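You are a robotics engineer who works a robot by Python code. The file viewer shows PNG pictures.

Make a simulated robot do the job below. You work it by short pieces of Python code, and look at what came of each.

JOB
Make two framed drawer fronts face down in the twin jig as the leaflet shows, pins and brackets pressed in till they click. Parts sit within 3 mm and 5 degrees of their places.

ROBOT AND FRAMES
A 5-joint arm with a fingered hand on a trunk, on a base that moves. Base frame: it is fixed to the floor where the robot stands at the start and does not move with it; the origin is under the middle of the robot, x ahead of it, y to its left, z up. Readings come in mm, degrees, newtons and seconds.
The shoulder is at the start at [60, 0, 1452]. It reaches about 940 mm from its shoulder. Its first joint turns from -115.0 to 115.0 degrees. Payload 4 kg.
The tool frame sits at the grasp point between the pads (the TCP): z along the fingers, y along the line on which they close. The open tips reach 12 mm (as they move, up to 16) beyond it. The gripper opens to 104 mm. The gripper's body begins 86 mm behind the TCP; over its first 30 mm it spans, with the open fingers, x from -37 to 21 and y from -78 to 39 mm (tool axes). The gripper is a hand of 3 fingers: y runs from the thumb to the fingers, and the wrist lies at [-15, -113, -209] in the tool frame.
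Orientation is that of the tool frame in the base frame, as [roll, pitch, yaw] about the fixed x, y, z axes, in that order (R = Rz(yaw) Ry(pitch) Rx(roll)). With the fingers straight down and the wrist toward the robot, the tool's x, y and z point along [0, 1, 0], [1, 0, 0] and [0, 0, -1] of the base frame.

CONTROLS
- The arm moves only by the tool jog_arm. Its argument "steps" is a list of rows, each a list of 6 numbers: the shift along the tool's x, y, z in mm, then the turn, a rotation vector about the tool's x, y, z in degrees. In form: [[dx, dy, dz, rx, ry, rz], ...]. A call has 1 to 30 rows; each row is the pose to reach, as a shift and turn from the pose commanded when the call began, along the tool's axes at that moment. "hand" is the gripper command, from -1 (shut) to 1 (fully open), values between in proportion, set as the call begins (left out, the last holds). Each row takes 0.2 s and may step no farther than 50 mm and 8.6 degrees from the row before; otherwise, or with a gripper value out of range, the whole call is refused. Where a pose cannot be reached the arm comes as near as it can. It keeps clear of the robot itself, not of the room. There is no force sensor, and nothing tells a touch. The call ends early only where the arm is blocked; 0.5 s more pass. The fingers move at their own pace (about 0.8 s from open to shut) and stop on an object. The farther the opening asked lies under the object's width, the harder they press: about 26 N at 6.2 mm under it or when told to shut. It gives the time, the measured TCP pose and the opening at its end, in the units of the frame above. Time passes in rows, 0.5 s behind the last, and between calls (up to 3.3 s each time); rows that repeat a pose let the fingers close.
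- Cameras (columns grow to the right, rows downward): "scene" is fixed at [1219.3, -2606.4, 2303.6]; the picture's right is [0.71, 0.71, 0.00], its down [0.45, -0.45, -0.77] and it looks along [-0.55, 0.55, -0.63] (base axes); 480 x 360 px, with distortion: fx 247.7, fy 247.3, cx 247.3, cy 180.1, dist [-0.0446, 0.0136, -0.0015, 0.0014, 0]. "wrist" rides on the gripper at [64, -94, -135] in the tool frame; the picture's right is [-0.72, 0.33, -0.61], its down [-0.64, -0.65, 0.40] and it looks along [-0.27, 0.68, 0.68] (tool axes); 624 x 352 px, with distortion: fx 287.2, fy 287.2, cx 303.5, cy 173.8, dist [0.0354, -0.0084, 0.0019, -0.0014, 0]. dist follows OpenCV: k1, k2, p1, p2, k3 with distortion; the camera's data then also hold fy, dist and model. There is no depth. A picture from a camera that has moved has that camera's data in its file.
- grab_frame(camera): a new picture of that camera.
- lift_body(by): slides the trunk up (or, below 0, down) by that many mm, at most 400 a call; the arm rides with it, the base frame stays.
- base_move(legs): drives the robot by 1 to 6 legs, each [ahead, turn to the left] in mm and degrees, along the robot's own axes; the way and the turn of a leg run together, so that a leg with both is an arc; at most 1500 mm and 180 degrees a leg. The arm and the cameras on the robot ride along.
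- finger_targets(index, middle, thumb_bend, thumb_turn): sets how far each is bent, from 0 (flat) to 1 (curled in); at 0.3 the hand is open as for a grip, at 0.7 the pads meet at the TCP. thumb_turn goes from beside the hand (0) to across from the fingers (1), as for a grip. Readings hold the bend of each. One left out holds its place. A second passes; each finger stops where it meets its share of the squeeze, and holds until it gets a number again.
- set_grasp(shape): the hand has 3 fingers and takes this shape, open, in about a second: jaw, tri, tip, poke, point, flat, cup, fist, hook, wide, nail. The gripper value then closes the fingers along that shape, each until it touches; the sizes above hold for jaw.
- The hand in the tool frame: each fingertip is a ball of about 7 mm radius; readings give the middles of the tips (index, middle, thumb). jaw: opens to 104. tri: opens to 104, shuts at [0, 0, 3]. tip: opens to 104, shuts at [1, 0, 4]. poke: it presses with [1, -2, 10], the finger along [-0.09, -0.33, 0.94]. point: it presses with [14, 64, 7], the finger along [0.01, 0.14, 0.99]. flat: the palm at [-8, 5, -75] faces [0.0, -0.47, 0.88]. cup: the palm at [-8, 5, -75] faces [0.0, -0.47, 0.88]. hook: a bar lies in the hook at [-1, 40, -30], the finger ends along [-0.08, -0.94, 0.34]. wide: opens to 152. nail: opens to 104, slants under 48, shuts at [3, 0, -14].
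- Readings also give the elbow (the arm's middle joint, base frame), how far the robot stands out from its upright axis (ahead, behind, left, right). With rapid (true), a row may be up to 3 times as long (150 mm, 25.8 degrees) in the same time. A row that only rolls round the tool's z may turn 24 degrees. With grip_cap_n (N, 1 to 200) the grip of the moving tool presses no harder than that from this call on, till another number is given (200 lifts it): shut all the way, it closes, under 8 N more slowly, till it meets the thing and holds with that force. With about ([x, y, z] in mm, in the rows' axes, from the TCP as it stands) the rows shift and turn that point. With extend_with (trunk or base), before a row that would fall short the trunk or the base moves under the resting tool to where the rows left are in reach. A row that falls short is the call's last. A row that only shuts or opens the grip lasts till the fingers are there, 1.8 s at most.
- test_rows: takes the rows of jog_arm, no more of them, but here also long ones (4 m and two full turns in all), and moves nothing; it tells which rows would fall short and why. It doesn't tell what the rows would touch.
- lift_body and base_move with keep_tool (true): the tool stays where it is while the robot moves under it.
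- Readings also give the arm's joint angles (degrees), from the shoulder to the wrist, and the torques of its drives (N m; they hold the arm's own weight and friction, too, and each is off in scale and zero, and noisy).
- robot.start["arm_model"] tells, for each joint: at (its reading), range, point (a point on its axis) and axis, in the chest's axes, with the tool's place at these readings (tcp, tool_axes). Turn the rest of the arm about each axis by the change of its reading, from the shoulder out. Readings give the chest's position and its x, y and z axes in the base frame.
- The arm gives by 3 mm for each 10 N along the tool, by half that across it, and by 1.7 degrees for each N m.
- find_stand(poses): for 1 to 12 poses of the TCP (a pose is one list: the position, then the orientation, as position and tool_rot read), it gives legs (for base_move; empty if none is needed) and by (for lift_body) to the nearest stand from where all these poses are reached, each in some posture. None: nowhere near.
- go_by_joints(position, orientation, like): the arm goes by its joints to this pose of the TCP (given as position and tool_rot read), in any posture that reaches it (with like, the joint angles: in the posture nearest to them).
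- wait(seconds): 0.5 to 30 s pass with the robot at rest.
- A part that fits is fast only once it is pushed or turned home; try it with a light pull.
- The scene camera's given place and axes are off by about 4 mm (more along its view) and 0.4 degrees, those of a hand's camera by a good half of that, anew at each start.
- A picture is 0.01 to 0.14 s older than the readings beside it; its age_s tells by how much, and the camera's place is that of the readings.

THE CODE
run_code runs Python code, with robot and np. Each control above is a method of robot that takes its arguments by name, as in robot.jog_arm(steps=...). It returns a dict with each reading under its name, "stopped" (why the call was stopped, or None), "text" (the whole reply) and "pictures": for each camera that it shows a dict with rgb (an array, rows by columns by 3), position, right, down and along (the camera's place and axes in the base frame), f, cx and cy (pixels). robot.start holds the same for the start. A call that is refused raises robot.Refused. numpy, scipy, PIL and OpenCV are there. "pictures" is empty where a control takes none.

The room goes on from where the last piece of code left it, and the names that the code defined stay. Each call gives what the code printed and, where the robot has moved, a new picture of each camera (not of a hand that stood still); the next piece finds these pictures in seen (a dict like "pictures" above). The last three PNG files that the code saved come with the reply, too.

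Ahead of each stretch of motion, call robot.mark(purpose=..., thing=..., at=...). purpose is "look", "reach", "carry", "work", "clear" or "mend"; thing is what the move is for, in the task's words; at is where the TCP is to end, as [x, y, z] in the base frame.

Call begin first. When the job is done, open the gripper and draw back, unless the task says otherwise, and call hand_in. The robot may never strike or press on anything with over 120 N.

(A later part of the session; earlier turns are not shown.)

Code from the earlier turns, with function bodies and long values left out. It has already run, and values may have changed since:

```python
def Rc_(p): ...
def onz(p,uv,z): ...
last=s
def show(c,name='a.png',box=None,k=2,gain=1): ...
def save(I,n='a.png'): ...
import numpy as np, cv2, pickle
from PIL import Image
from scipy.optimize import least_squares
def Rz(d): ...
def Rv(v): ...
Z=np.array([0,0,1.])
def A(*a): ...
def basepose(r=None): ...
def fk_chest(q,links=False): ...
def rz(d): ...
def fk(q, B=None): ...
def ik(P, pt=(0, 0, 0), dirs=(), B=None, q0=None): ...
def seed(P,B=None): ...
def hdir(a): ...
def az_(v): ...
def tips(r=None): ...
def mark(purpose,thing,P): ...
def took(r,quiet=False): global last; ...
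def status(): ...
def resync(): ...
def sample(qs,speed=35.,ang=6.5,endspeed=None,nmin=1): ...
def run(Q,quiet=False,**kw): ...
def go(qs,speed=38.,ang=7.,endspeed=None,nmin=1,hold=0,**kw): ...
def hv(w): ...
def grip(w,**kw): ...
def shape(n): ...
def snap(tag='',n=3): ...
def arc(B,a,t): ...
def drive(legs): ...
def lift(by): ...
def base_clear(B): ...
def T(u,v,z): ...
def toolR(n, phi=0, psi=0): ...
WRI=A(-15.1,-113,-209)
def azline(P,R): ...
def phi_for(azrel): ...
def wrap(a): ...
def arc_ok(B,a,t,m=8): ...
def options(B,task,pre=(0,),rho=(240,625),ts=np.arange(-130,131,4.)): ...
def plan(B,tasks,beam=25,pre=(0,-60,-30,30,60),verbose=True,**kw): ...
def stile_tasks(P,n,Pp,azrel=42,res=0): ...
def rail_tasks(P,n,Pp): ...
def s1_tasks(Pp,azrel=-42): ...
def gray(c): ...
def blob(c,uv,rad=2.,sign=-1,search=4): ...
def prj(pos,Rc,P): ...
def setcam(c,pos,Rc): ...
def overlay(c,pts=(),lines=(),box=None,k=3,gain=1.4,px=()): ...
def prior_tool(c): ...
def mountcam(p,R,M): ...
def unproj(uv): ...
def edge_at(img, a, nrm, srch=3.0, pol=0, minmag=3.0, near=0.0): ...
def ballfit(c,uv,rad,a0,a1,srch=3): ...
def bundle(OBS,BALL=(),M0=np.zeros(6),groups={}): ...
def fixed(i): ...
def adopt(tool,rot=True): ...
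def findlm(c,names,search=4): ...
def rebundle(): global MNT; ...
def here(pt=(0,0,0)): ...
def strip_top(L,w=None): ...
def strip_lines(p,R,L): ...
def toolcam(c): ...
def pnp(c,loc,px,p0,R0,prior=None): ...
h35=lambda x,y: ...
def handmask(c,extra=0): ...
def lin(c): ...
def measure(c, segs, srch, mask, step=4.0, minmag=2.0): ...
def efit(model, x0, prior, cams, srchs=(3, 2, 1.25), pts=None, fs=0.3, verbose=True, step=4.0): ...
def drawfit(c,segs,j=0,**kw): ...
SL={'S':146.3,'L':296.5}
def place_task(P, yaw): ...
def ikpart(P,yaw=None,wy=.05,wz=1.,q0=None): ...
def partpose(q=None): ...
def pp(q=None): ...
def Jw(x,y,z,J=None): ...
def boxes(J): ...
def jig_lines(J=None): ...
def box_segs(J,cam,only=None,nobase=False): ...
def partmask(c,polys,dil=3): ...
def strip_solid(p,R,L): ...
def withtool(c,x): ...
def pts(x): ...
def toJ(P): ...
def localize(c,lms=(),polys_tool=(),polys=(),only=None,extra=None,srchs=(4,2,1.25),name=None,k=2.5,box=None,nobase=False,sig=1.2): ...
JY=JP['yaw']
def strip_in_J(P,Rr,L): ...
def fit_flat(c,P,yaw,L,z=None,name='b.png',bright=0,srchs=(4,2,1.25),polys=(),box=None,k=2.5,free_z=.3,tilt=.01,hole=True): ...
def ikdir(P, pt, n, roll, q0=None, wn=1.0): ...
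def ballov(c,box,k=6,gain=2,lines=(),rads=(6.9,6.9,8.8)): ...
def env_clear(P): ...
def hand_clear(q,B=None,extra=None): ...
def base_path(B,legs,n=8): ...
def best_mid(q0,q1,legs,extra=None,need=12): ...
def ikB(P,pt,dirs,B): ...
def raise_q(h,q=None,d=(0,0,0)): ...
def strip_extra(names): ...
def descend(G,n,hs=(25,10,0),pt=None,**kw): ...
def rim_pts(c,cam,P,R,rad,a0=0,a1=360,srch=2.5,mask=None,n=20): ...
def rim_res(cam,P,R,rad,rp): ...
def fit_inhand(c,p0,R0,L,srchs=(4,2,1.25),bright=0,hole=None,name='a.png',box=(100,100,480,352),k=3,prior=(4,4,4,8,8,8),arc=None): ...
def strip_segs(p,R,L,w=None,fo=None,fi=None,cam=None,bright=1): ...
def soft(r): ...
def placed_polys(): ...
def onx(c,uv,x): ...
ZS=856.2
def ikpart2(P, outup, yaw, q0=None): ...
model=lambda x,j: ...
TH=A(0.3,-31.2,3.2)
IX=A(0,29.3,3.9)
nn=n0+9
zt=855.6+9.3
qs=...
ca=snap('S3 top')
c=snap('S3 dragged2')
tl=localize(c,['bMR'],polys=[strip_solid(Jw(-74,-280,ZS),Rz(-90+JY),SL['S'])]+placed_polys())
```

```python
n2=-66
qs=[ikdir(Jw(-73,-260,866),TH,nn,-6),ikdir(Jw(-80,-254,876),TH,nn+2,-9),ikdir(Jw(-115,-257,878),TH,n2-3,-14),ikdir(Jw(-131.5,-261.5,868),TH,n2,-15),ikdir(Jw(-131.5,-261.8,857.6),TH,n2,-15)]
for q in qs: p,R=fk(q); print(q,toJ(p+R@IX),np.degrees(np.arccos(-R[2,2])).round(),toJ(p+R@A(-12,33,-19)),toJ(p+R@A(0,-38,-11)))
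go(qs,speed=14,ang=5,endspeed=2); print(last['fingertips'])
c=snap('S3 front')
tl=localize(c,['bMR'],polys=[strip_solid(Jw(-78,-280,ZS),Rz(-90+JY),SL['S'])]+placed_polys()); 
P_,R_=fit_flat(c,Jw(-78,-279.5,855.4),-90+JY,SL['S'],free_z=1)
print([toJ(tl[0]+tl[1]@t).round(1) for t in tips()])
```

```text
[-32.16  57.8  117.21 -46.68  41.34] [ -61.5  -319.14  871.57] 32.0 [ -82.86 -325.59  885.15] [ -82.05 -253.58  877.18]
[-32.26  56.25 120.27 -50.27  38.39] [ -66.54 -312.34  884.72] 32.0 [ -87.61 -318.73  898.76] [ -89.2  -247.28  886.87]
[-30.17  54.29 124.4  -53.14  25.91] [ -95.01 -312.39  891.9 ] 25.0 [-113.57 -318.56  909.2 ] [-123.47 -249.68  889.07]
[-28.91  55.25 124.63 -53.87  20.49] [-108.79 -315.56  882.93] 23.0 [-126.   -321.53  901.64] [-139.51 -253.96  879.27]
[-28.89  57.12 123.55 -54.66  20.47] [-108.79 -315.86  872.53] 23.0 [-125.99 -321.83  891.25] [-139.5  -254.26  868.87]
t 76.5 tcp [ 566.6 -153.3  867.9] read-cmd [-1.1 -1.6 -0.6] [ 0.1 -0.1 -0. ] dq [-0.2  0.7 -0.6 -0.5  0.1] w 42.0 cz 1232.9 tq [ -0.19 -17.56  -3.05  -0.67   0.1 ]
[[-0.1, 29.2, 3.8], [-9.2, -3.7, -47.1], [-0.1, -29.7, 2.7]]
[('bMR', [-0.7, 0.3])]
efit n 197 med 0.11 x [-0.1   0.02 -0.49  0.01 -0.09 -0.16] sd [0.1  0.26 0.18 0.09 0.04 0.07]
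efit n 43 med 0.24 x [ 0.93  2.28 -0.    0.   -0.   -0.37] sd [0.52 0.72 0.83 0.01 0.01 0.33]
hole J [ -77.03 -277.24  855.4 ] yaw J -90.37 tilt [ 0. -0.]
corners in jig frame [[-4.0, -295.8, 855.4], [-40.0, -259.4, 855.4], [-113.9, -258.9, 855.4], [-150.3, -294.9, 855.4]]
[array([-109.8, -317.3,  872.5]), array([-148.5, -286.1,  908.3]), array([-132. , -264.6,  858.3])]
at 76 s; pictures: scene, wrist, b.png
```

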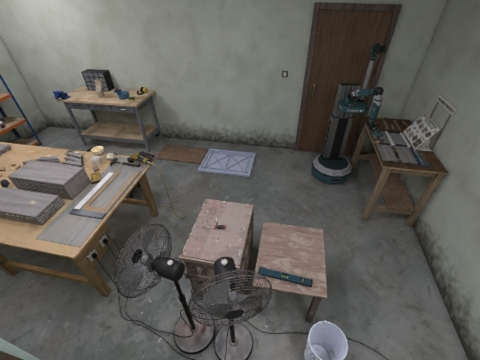

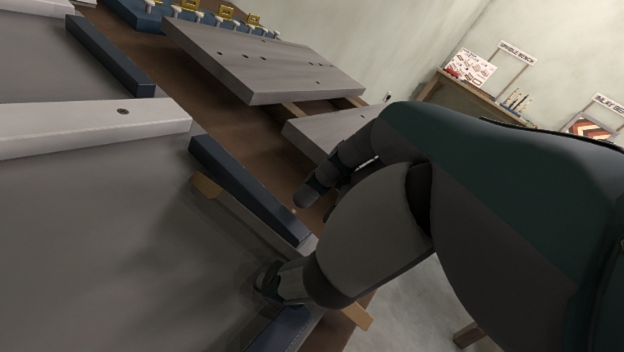

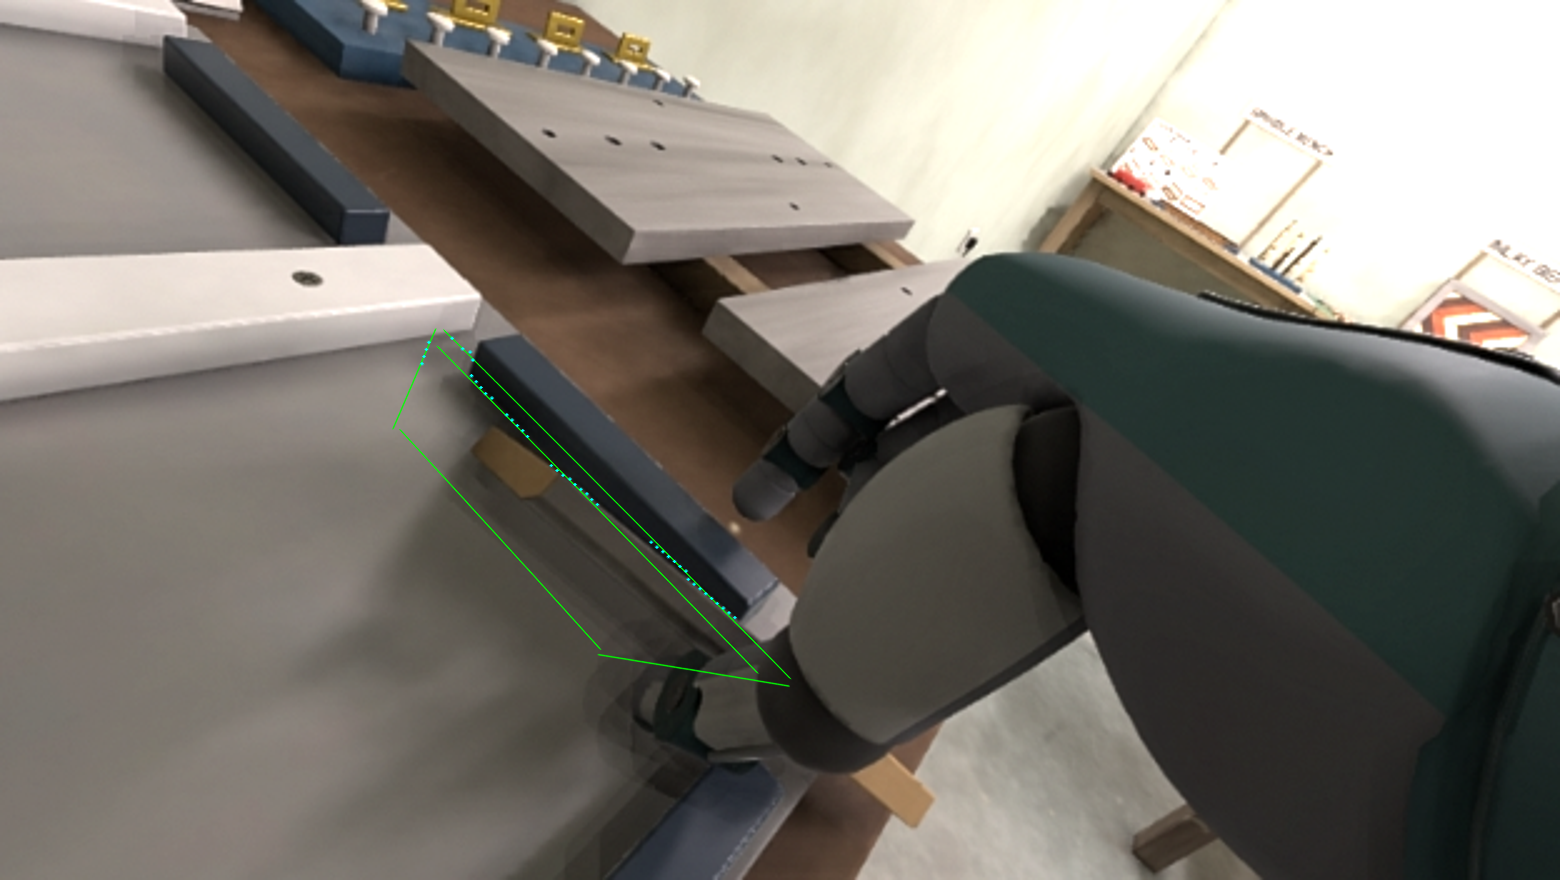

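```python
cS=snap('S3 on edge',8); cS['tool']=tl
show(cS,'a.png',box=(160,120,400,352),k=6,gain=2.6)
avg=np.mean([robot.grab_frame(camera='scene')['pictures']['scene']['rgb'] for _ in range(10)],0)
Image.fromarray(np.clip(avg*2.2,0,255).astype(np.uint8)).crop((355,110,425,180)).resize((980,980),Image.LANCZOS).save('b.png')
```

```text
at 76 s; pictures: a.png, b.png
```

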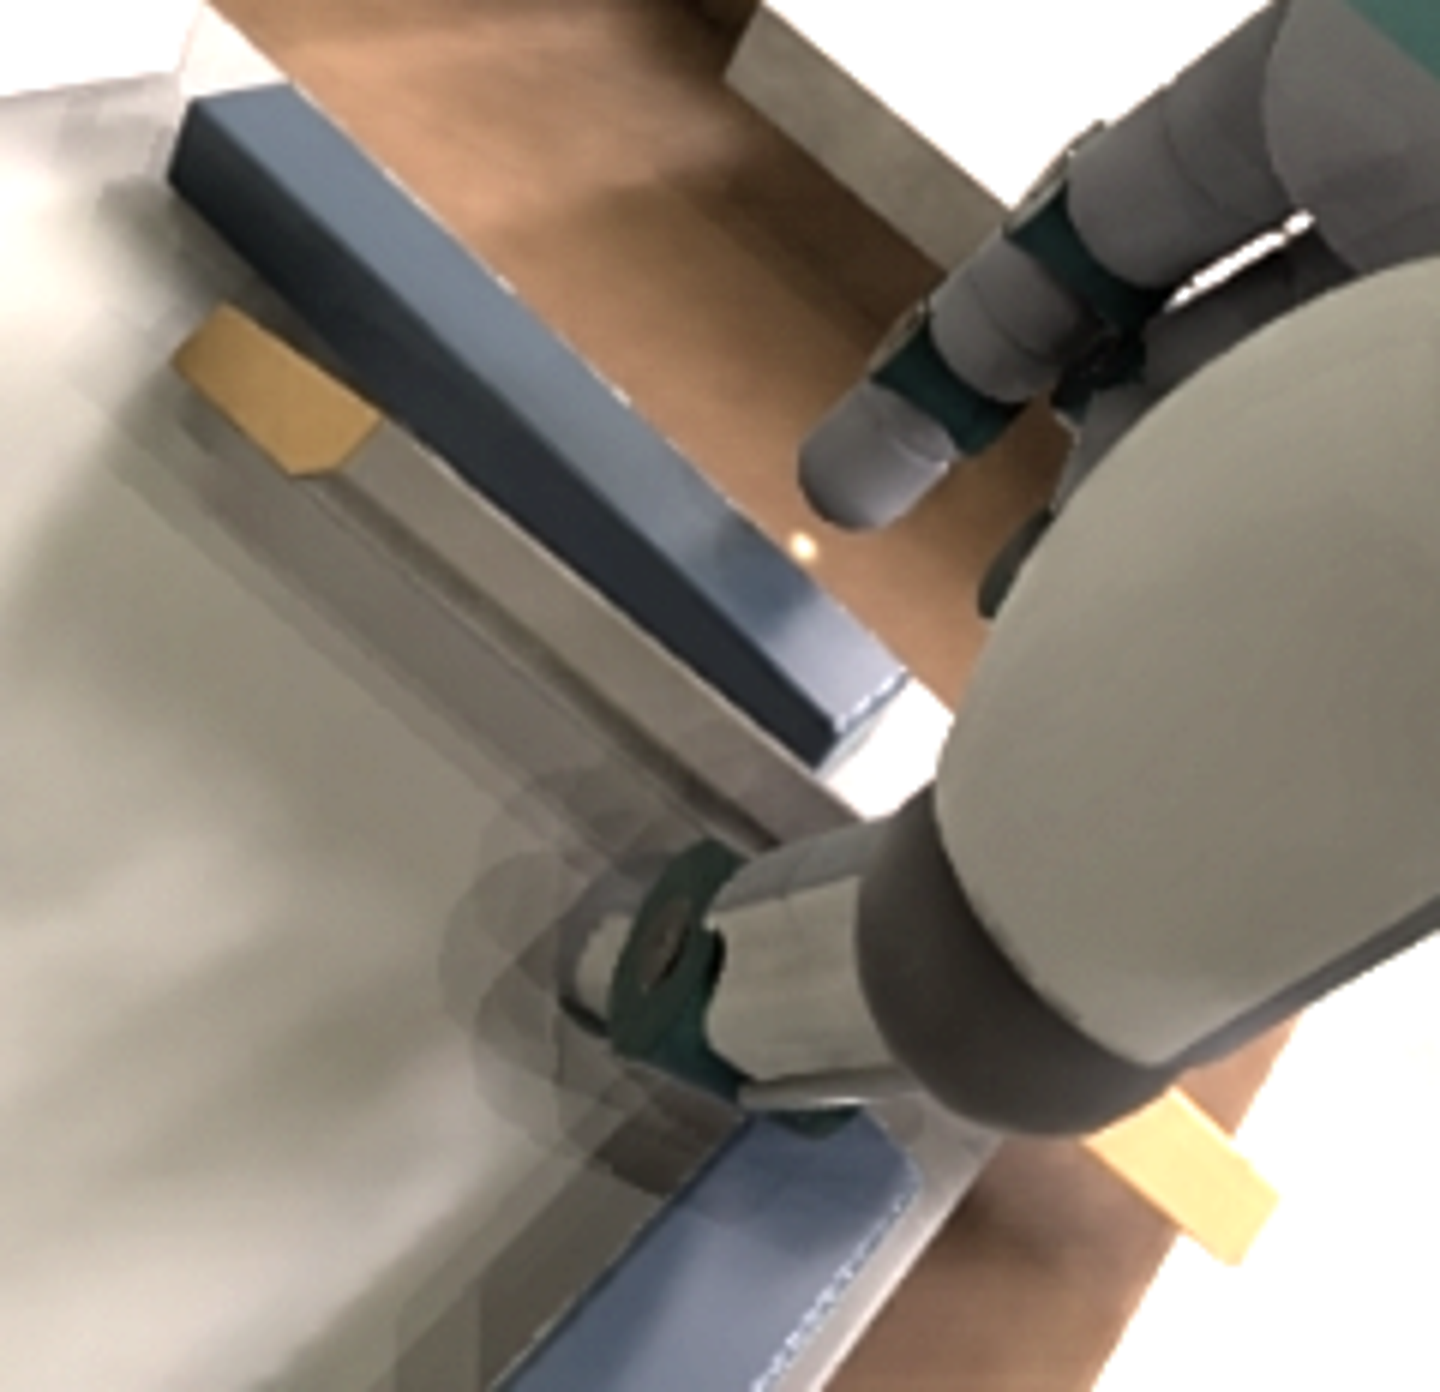

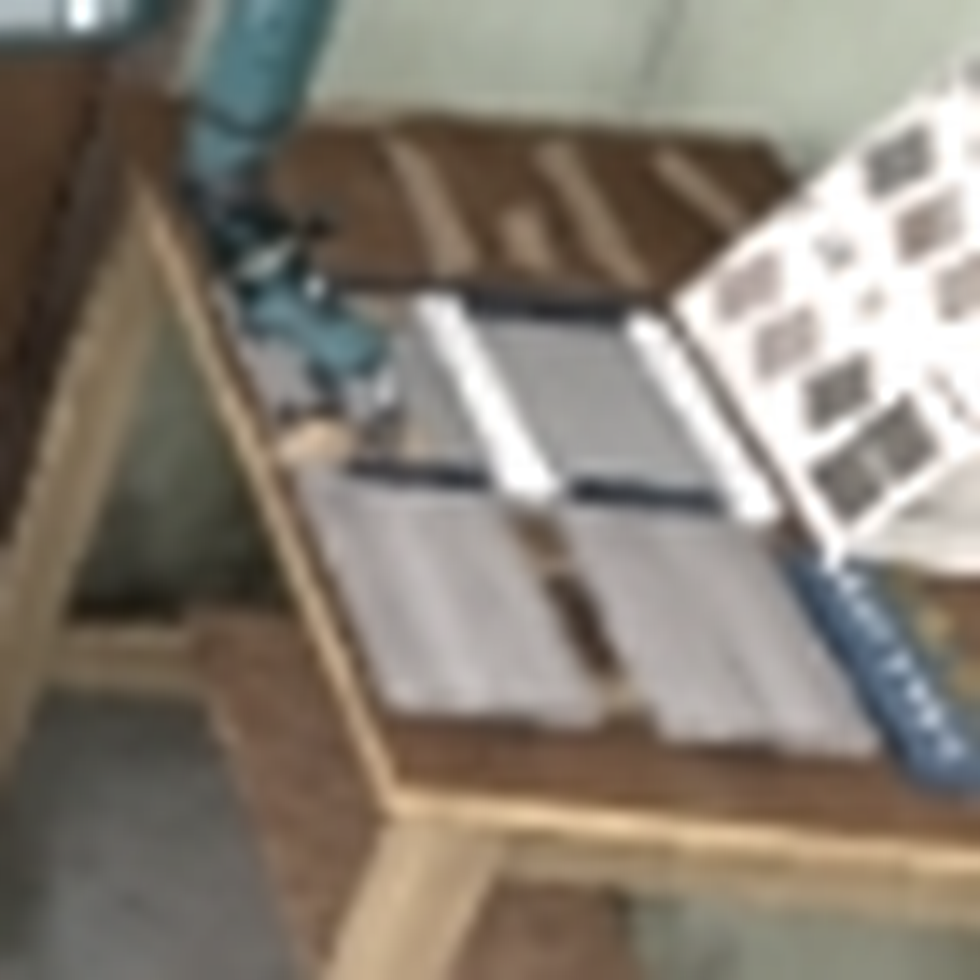

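```python
h6=lambda x,y:(160+(x+.5)/6-.5,120+(y+.5)/6-.5)
f_=fixed(cS); hh=SL['S']/2
px=np.array([h6(*a) for a in [(225,303),(168,362),(384,417),(1280,1197),(1238,1265)]])
R0=rz(JY)@np.array([[0,0,-1],[1,0,0],[0,-1,0]],float).T; print(np.linalg.det(R0))
for th in (8,9):
    loc=[(18.1,hh,0),(18.1,hh,-th),(-18.1,hh-36.2,0),(18.1,-hh,0),(18.1,-hh,-th)]
    ps,Rs,e=pnp(f_,loc,px,Jw(-125,-285,865),R0); print(th,toJ(ps),e); print([toJ(ps+Rs@A(*a)).round(1).tolist() for a in loc]); print((rz(-JY)@Rs).round(2))
print([toJ(onz(f_,a,847)).round(1) for a in px[[0,1,3,4]]]); print(toJ(onz(f_,h6(1200,1200),842)), toJ(f_['position']))
```

```text
1.0
8 [-118.69 -283.19  865.24] [-0.44  0.55  0.38 -0.58  0.04  0.04  0.3  -0.36 -0.3   0.35]
[[-44.6, -286.0, 851.9], [-45.3, -280.1, 846.5], [-83.6, -266.4, 878.7], [-189.7, -304.5, 851.8], [-190.4, -298.6, 846.4]]
[[ 0.09  0.99  0.09]
 [-0.67  0.13 -0.73]
 [-0.74  0.    0.67]]
9 [-118.68 -283.38  865.4 ] [ 0.1  -0.01 -0.09  0.01  0.07  0.08  0.77 -1.13 -0.84  1.03]
[[-44.5, -286.4, 852.3], [-45.4, -279.9, 846.1], [-83.6, -266.4, 878.7], [-189.7, -304.9, 852.1], [-190.5, -298.4, 845.9]]
[[ 0.09  0.99  0.09]
 [-0.68  0.13 -0.72]
 [-0.73  0.    0.68]]
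[array([ -40.3, -291.1,  847. ]), array([ -46. , -279.2,  847. ]), array([-191., -309.,  847.]), array([-190.3, -298.4,  847. ])]
[-185.58 -305.66  842.  ] [-152.29 -165.71  986.11]
at 76 s; pictures: none, as the robot has not moved
```

```python
adopt(tl); TH=A(0,-30.3,3); T0=toJ(here(TH)); print(T0)
mark('mend','the tipped short strip',Jw(-95,-290,870))
go([ikdir(Jw(T0[0]+11,T0[1]+1,T0[2]+.3),TH,n2-1,-16),ikdir(Jw(T0[0]+22,T0[1]+3,T0[2]+.3),TH,n2-3,-17)],speed=5,ang=3,endspeed=2); print(last['fingertips'])
c=snap('S3 rec1',6); tl=localize(c,['bMR'],polys=[strip_solid(ps,Rs,SL['S']),strip_solid(ps+A(22,0,0),Rs,SL['S'])])
save(overlay(fixed(c),lines=strip_lines(ps,Rs,SL['S']),box=(160,120,400,352),k=6,gain=2.4))
```

```text
dp [ 2.6 -1.1 -0.8] dR [-0.3  -0.48 -0.07]
[-132.02 -264.1   857.88]
t 78.5 tcp [ 587.7 -150.4  870.4] read-cmd [ 0.3 -0.4  0.7] [-0.1  0.3  0.3] dq [-0.2  0.5 -0.6 -0.4 -0.2] w 42.0 cz 1232.9 tq [  0.25 -17.66  -3.56  -0.82   0.01]
[[-0.1, 29.2, 3.8], [-9.2, -3.7, -47.1], [-0.1, -29.7, 2.7]]
[('bMR', [1.0, 0.6])]
efit n 194 med 0.07 x [ 1.42 -0.25 -1.34 -0.02 -0.18 -0.02] sd [0.29 0.3  0.31 0.08 0.05 0.06]
at 78 s; pictures: scene, wrist, a.png
```

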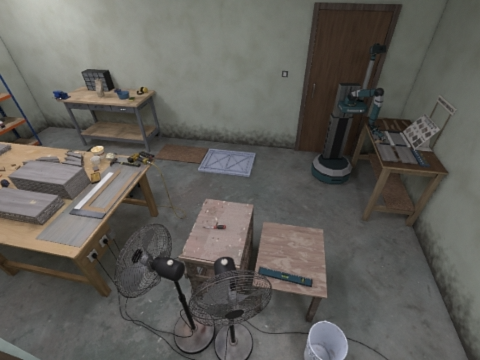

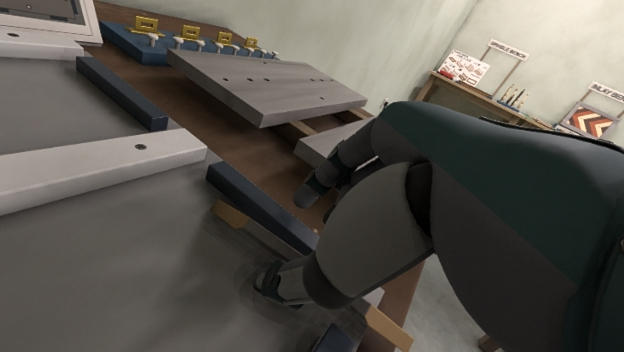

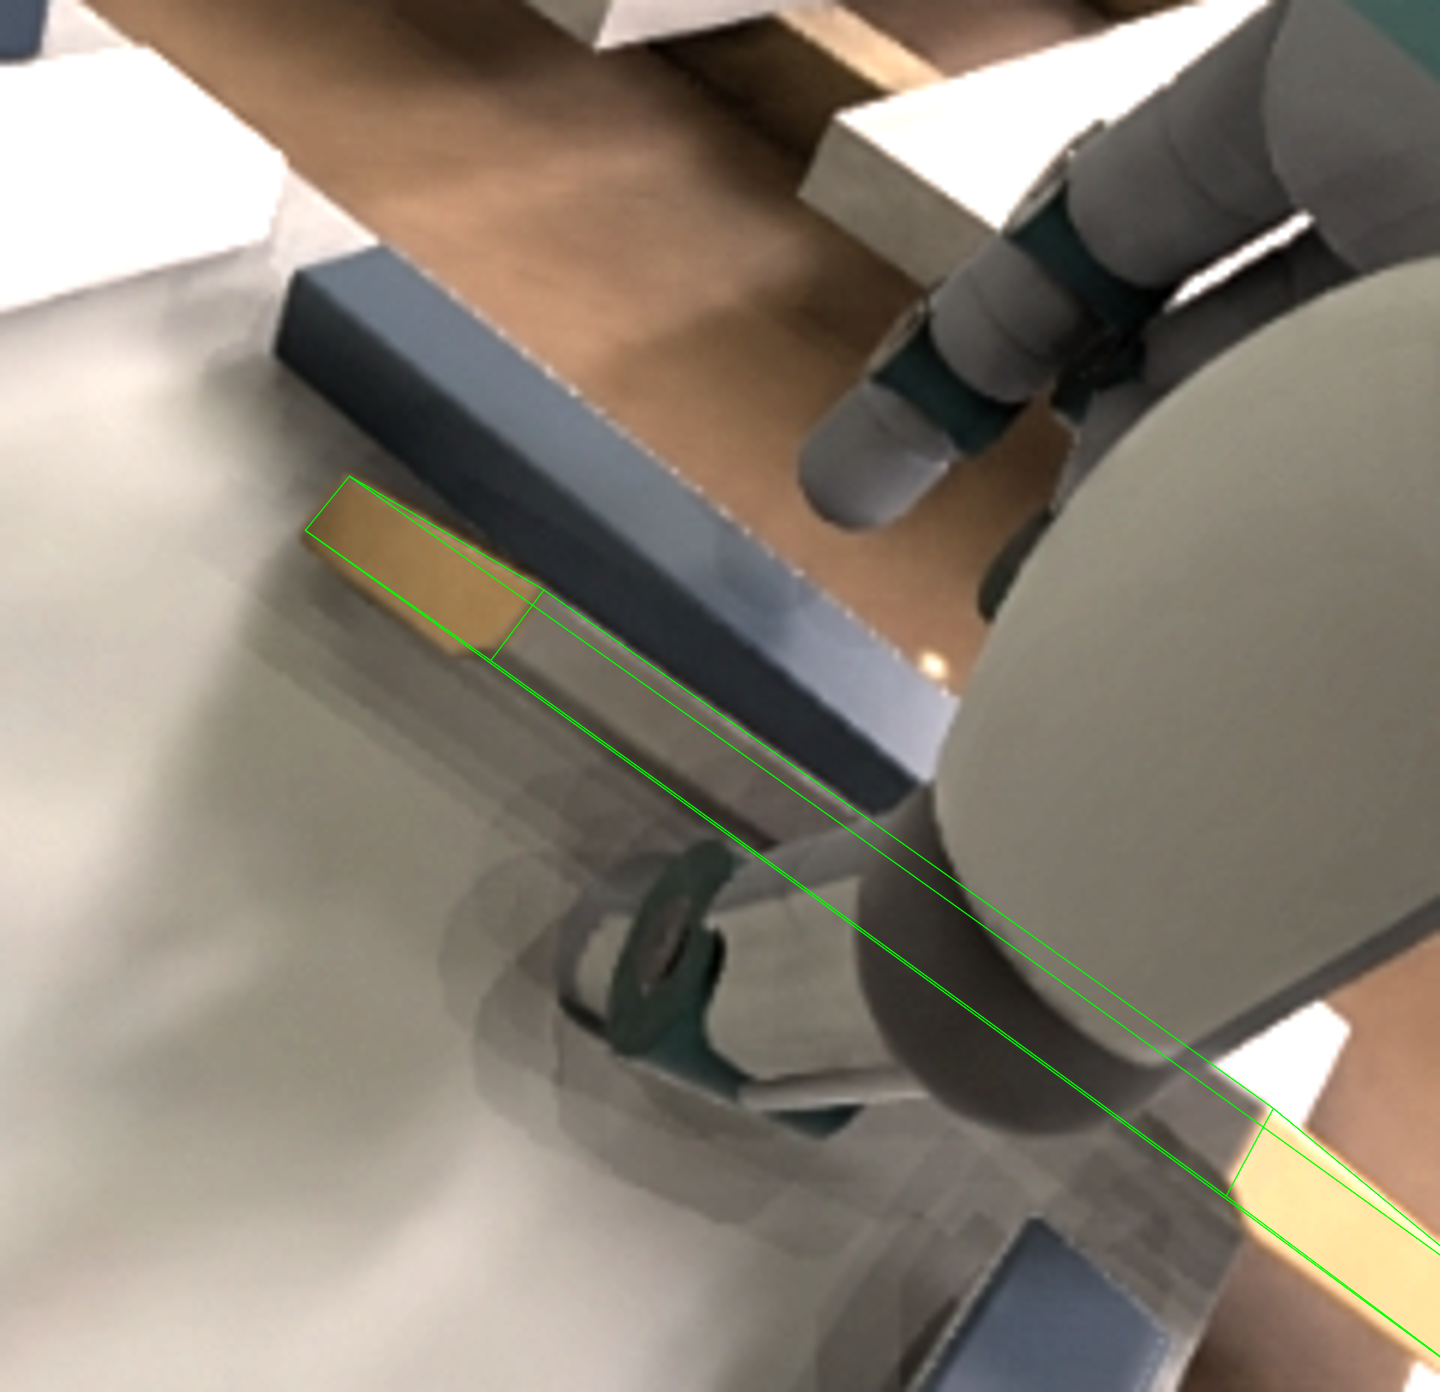

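```python
adopt(tl); PM=A(0,-.5,3.4); print(toJ(here(PM)),toJ(here(TH)))
n3=-79
Q=sample([ikdir(Jw(-115,-285.5,869),PM,n3,-18)],speed=5,ang=2.5,endspeed=3)
print(len(Q),np.degrees(np.arccos(-fk(Q[-1])[1][2,2])))
run(Q,hand=hv(34)); 
run([Q[-1]]*8,hand=-1,grip_cap_n=5); print(last['fingertips'])
c=snap('S3 rec2',6); tl=localize(c,['bMR'],polys=[strip_solid(ps,Rs,SL['S']),strip_solid(ps+A(0,-15,0),Rs,SL['S'])])
print([toJ(tl[0]+tl[1]@t).round(1) for t in tips()])
save(overlay(fixed(c),box=(160,120,440,352),k=5,gain=2.2))
```

```text
dp [ 3.8 -1.8 -0.7] dR [-0.51 -0.41  0.17]
[ -98.98 -288.73  866.69] [-108.97 -261.95  858.24]
7 37.871043763337305
t 80.4 tcp [ 570.5 -146.4  870.4] read-cmd [-1.4  1.4 -1.4] [ 0.2  0.3 -0. ] dq [-0.2  0.5 -0.6 -0.2 -0. ] w 35.6 cz 1232.9 tq [ -0.24 -16.39  -2.67  -0.86   0.03]
t 83.5 tcp [ 570.7 -146.4  870.5] read-cmd [-1.3  1.4 -1.3] [ 0.2  0.3 -0. ] dq [-0.2  0.5 -0.6 -0.2 -0.1] w 7.0 cz 1232.9 tq [ -0.13 -16.92  -2.49  -0.86   0.06]
[[0.6, 8.5, 4.8], [-8.4, -3.0, -57.1], [0.1, -11.5, 3.0]]
[('bMR', [1.5, 1.2])]
efit n 183 med 0.08 x [ 1.63  0.06 -0.33 -0.02 -0.06 -0.07] sd [0.15 0.31 0.23 0.08 0.06 0.08]
[array([-113.1, -292.9,  870.7]), array([-158.6, -275.2,  911.5]), array([-117.8, -274. ,  865.7])]
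at 84 s; pictures: scene, wrist, a.png
```

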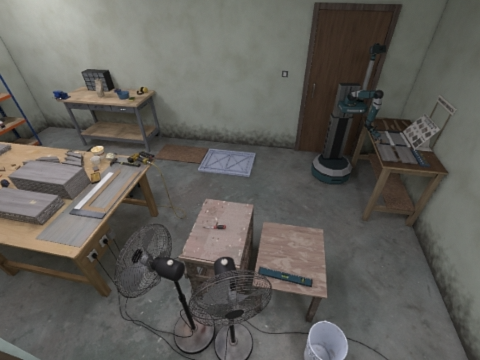

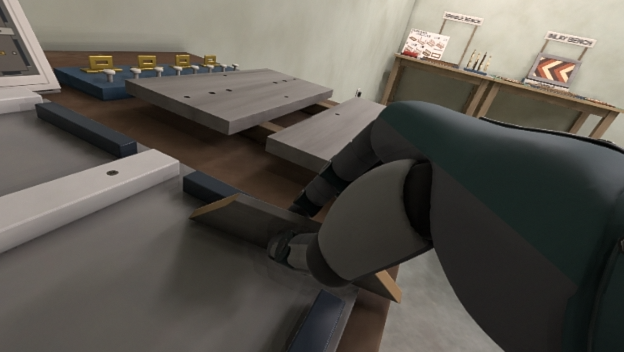

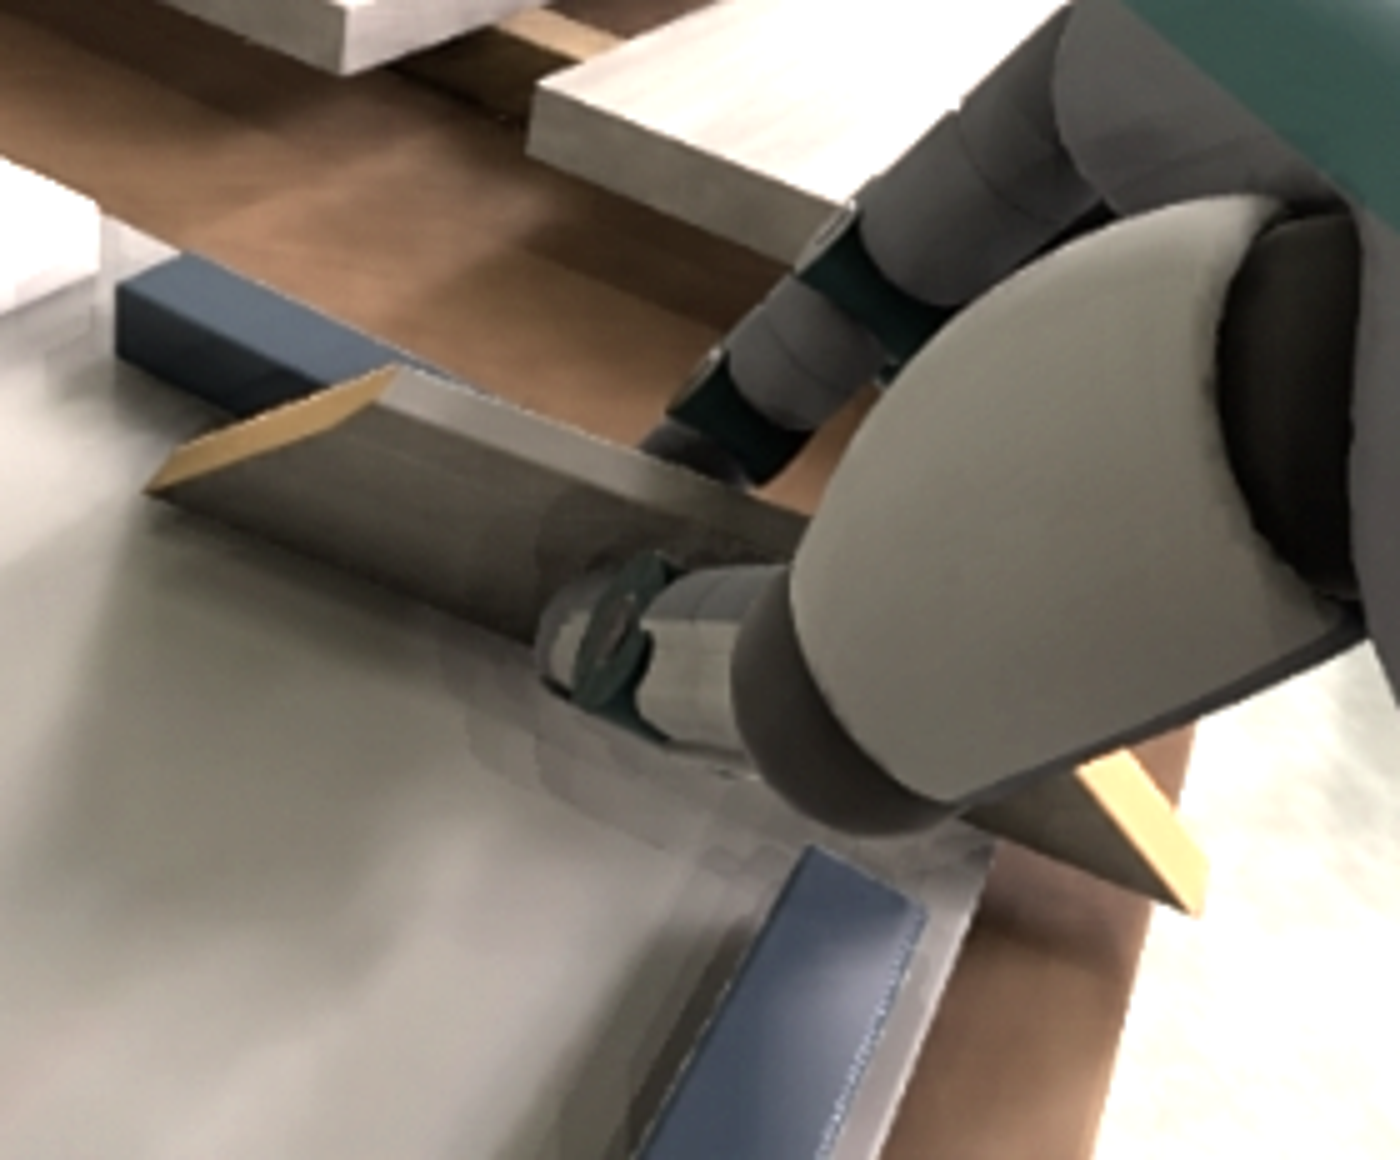

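```python
h5=lambda x,y:(160+(x+.5)/5-.5,120+(y+.5)/5-.5)
f_=fixed(c); px=np.array([h5(*a) for a in [(178,447),(143,492),(397,364),(1213,868),(1197,917)]]); th=8
loc=[(18.1,hh,0),(18.1,hh,-th),(-18.1,hh-36.2,0),(18.1,-hh,0),(18.1,-hh,-th)]
ps,Rs,e=pnp(f_,loc,px,Jw(-118,-288,866),R0); print(toJ(ps),e); print([toJ(ps+Rs@A(*a)).round(1).tolist() for a in loc]); print((rz(-JY)@Rs).round(2))
adopt(tl); HP=tl[1].T@(ps-tl[0]); HR=tl[1].T@Rs
def ikedge(Pmid,yaw,lean,q0=None):
    # middle of the outer (bottom) edge, raw side, to Pmid; long axis along yaw; lean from flat
    yl=hdir(yaw); nz=Z*np.cos(np.radians(lean))+hdir(yaw-90)*np.sin(np.radians(lean))
    return ik(np.array(Pmid),HP+HR@A(18.1,0,0),[(HR[:,1],yl,1),(HR[:,2],nz,.01)],q0=q0)
for yaw in (8,5,3,0):
    q=ikedge(Jw(-76,-290,851),JY+yaw,72); p,R=fk(q); P,Rr=partpose(q)
    print(yaw,q,'lean',np.degrees(np.arccos(Rr[2,2])).round(1),'phi',np.degrees(np.arccos(-R[2,2])).round(),[toJ(p+R@t).round(1) for t in tips()[[0,2]]],toJ(p+R@WRI).round())
```

```text
[-117.48 -289.98  866.94] [ 0.17  0.29 -0.09 -0.29  0.01 -0.02 -0.9  -1.35  0.79  1.33]
[[-44.3, -285.1, 849.6], [-45.4, -277.5, 847.3], [-81.6, -279.7, 884.3], [-189.2, -305.2, 849.6], [-190.3, -297.6, 847.3]]
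[[ 0.04  0.99  0.13]
 [-0.29  0.14 -0.95]
 [-0.96  0.    0.29]]
dp [ 2.9 -0.7 -0.9] dR [-0.34 -0.15  0.02]
8 [-32.2   58.57 120.03 -53.45  42.52] lean 82.9 phi 35.0 [array([ -71.9, -291.3,  872.1]), array([ -76.7, -271.8,  870.5])] [-227. -172. 1022.]
5 [-31.95  56.57 118.95 -45.45  47.03] lean 89.0 phi 34.0 [array([ -71.8, -293.7,  871.8]), array([ -75.5, -274. ,  872.3])] [-219. -183. 1035.]
3 [-31.8   55.68 118.19 -41.13  49.84] lean 92.4 phi 34.0 [array([ -71.8, -295.1,  871.5]), array([ -74.9, -275.3,  873.2])] [-215. -189. 1042.]
0 [-31.6   54.75 117.1  -35.75  53.86] lean 96.9 phi 35.0 [array([ -72.1, -296.8,  871. ]), array([ -74.1, -277.1,  874.2])] [-209. -197. 1050.]
at 84 s; pictures: none, as the robot has not moved
```

```python
PM=(tips()[0]+tips()[2])/2; M0=toJ(here(PM)); E0=toJ(ps+Rs@A(18.1,0,0)); print(M0,E0)
off=Rz(-7.9)@(M0-E0); print(off)
Mt=A(-75.5,-291.5,E0[2])+off
qs=[ikdir(Jw(*(M0+(Mt-M0)*.5+A(0,1.5,0))),PM,-84.5,-17),ikdir(Jw(*Mt),PM,-90+JY+1.5,-17)]
p,R=fk(qs[-1]); print(np.degrees(np.arccos(-R[2,2])),toJ(p+R@WRI),toJ(p+R@A(-12,30,-19)),toJ(p+R@A(0,-20,-11)))
go(qs,speed=6,ang=2.5,endspeed=2); print(last['fingertips'])
c=snap('S3 rec3',6); P_,R_=partpose()
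tl=localize(c,['bMR'],polys=[strip_solid(P_,R_,SL['S']),strip_solid(ps+A(42,0,0),Rs,SL['S'])])
print([toJ(tl[0]+tl[1]@t).round(1) for t in tips()])
save(overlay(fixed(c),box=(160,120,440,352),k=5,gain=2.2))
```

```text
[-115.48 -283.43  868.22] [-116.76 -295.14  849.6 ]
[ 2.88 11.42 18.62]
54.05160222520595 [-253.81 -143.5   948.94] [ -97.52 -309.61  881.55] [ -85.13 -260.12  871.29]
t 86.0 tcp [ 608.3 -143.1  874.4] read-cmd [-4.6 -0.6  3.7] [0.  0.8 0.1] dq [ 0.1 -0.3  0.1  0.4 -0.7] w 6.3 cz 1233.5 tq [ -0.68 -13.39  -1.59   0.67   0.17]
[[2.4, 8.2, 4.0], [-8.0, -3.0, -58.0], [-1.1, -10.9, 2.6]]
[('bMR', [1.7, 0.4])]
efit n 169 med 0.1 x [ 1.62 -0.01 -0.26 -0.02  0.04 -0.06] sd [0.09 0.3  0.15 0.08 0.05 0.09]
[array([ -73.9, -288.9,  876.5]), array([-129.4, -270.9,  902.4]), array([ -77.7, -271.3,  869.1])]
at 86 s; pictures: scene, wrist, a.png
```

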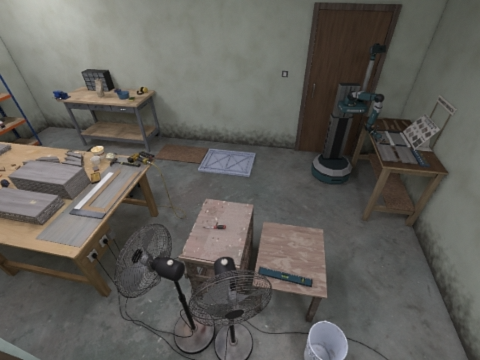

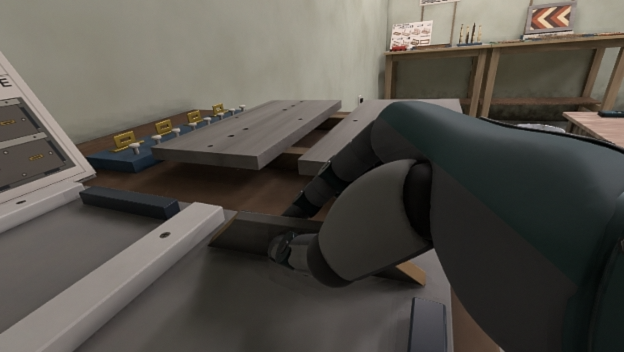

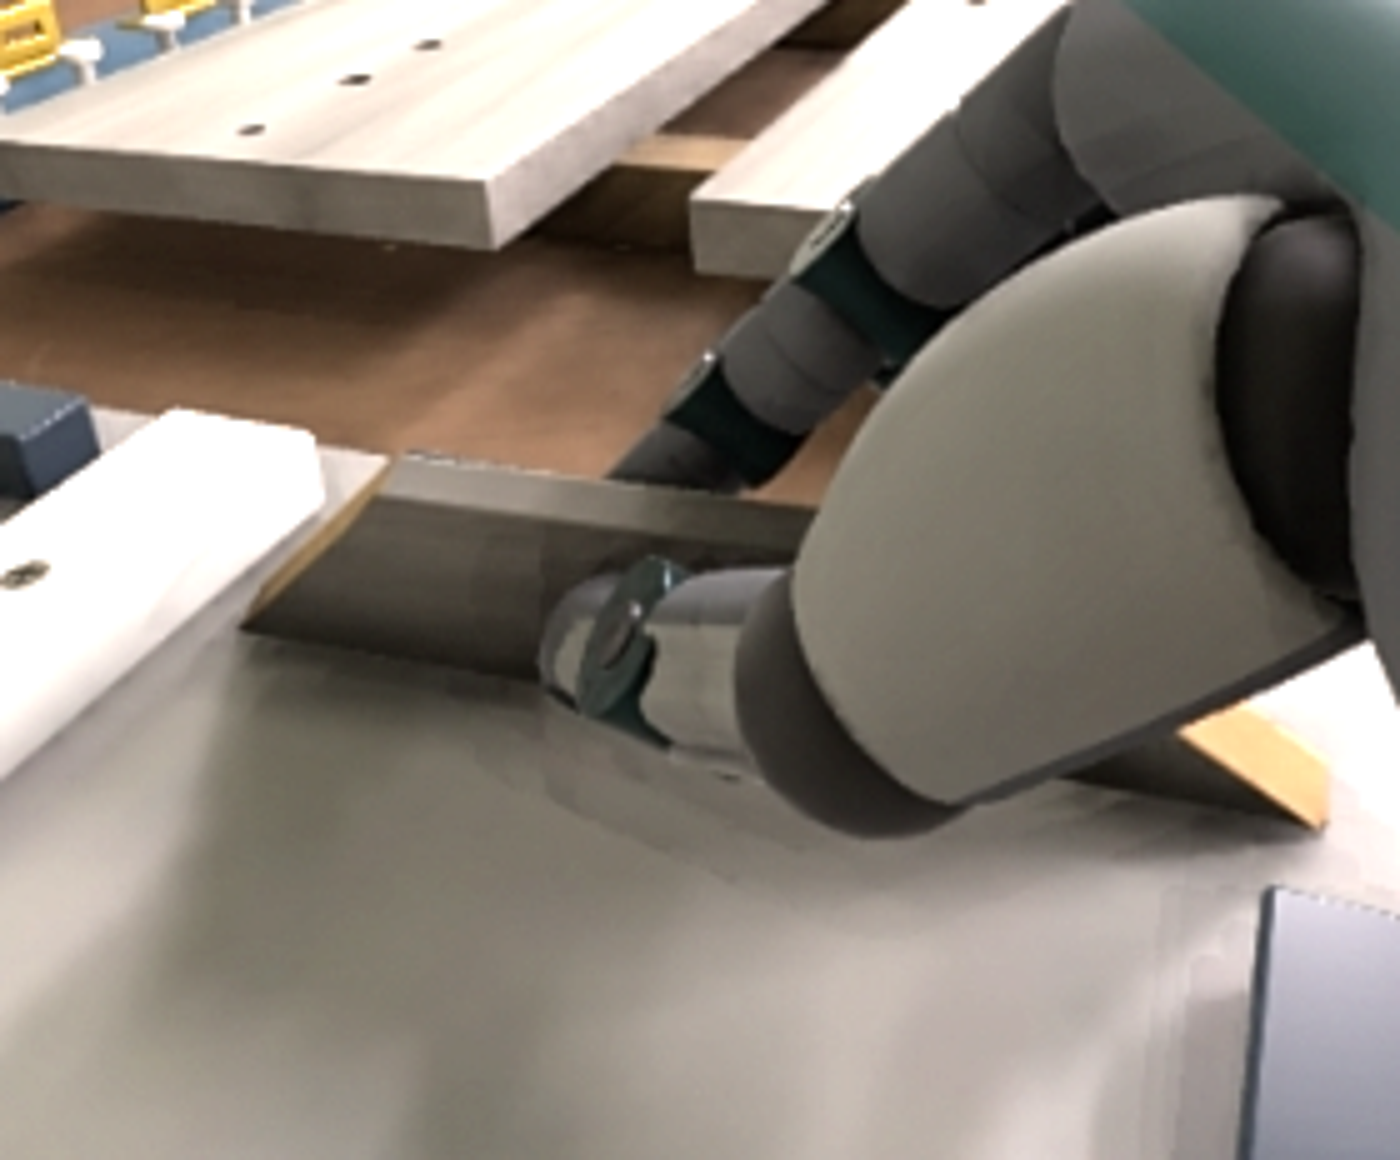

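```python
f_=fixed(c); px=np.array([h5(*a) for a in [(238,627),(390,456),(1331,775),(1326,830)]])
loc=[(18.1,hh,-th),(-18.1,hh-36.2,0),(18.1,-hh,0),(18.1,-hh,-th)]
def res(x):
    P=P_+x[:3]; R=Rv(x[3:])@R_; Q=np.array(loc)@R.T+P
    return np.r_[(prj(f_['position'],Rc_(f_),Q)-px).ravel(),(Q[[0,3],2]-847.2)*2,x/20]
o=least_squares(res,np.zeros(6)); ps=P_+o.x[:3]; Rs=Rv(o.x[3:])@R_
print(toJ(ps),o.fun[:10]); print([toJ(ps+Rs@A(*a)).round(1).tolist() for a in loc]); print((rz(-JY)@Rs).round(2))
save(overlay(f_,lines=strip_lines(ps,Rs,SL['S'])+jig_lines(),box=(160,120,440,352),k=5,gain=2.2))
```

```text
[ -80.82 -287.19  867.01] [-0.1   0.02  0.48  0.17 -0.62 -1.23  0.26  1.27  0.07  0.17]
[[-7.9, -282.0, 847.2], [-44.3, -278.8, 884.0], [-153.5, -297.6, 850.1], [-153.9, -290.1, 847.3]]
[[ 0.02  1.    0.05]
 [-0.35  0.06 -0.94]
 [-0.94 -0.    0.35]]
at 86 s; pictures: a.png
```

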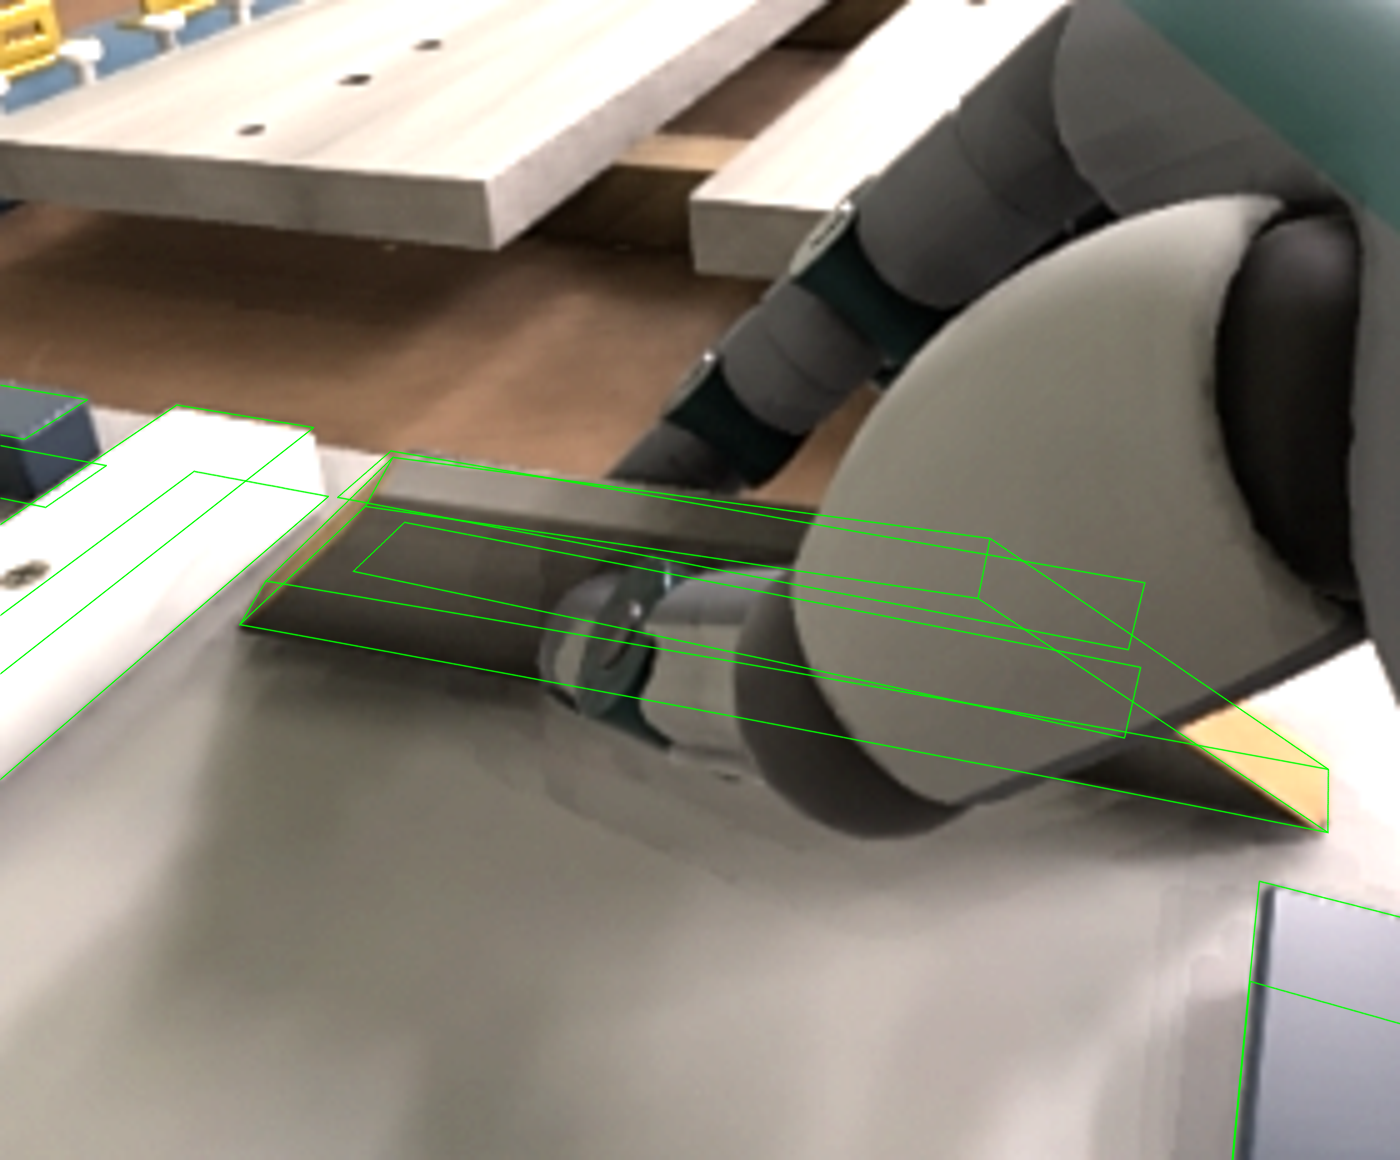

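```python
qs=[ikdir(Jw(*(Mt+A(1,0,3.2))),PM,-90+JY+1,-17),ikdir(Jw(*(Mt+A(6,0,3.4))),PM,-90+JY+.5,-17)]
go(qs,speed=3,ang=2.5,endspeed=1.5); print(last['fingertips'])
c=snap('S3 rec4',6)
tl=localize(c,['bMR'],polys=[strip_solid(ps+A(6,0,0),Rs,SL['S'])])
print([toJ(tl[0]+tl[1]@t).round(1) for t in tips()])
save(overlay(fixed(c),box=(160,120,440,352),k=5,gain=2.2))
```

```text
t 87.2 tcp [ 616.  -141.7  876.1] read-cmd [-2.8  0.6  2.2] [-0.   0.6  0.2] dq [-0.1 -0.  -0.1  0.3 -0.6] w 5.8 cz 1233.5 tq [ -0.88 -14.5   -2.15   0.34   0.19]
[[2.4, 8.2, 4.0], [-7.3, -3.1, -56.8], [0.2, -10.6, 2.9]]
[('bMR', [1.3, 0.1])]
efit n 163 med 0.07 x [ 1.75 -0.46 -0.68  0.01  0.04 -0.02] sd [0.13 0.28 0.16 0.08 0.04 0.09]
[array([ -66.7, -288.8,  878.3]), array([-122. , -270.7,  901.3]), array([ -69.1, -271.2,  871.7])]
at 87 s; pictures: scene, wrist, a.png
```

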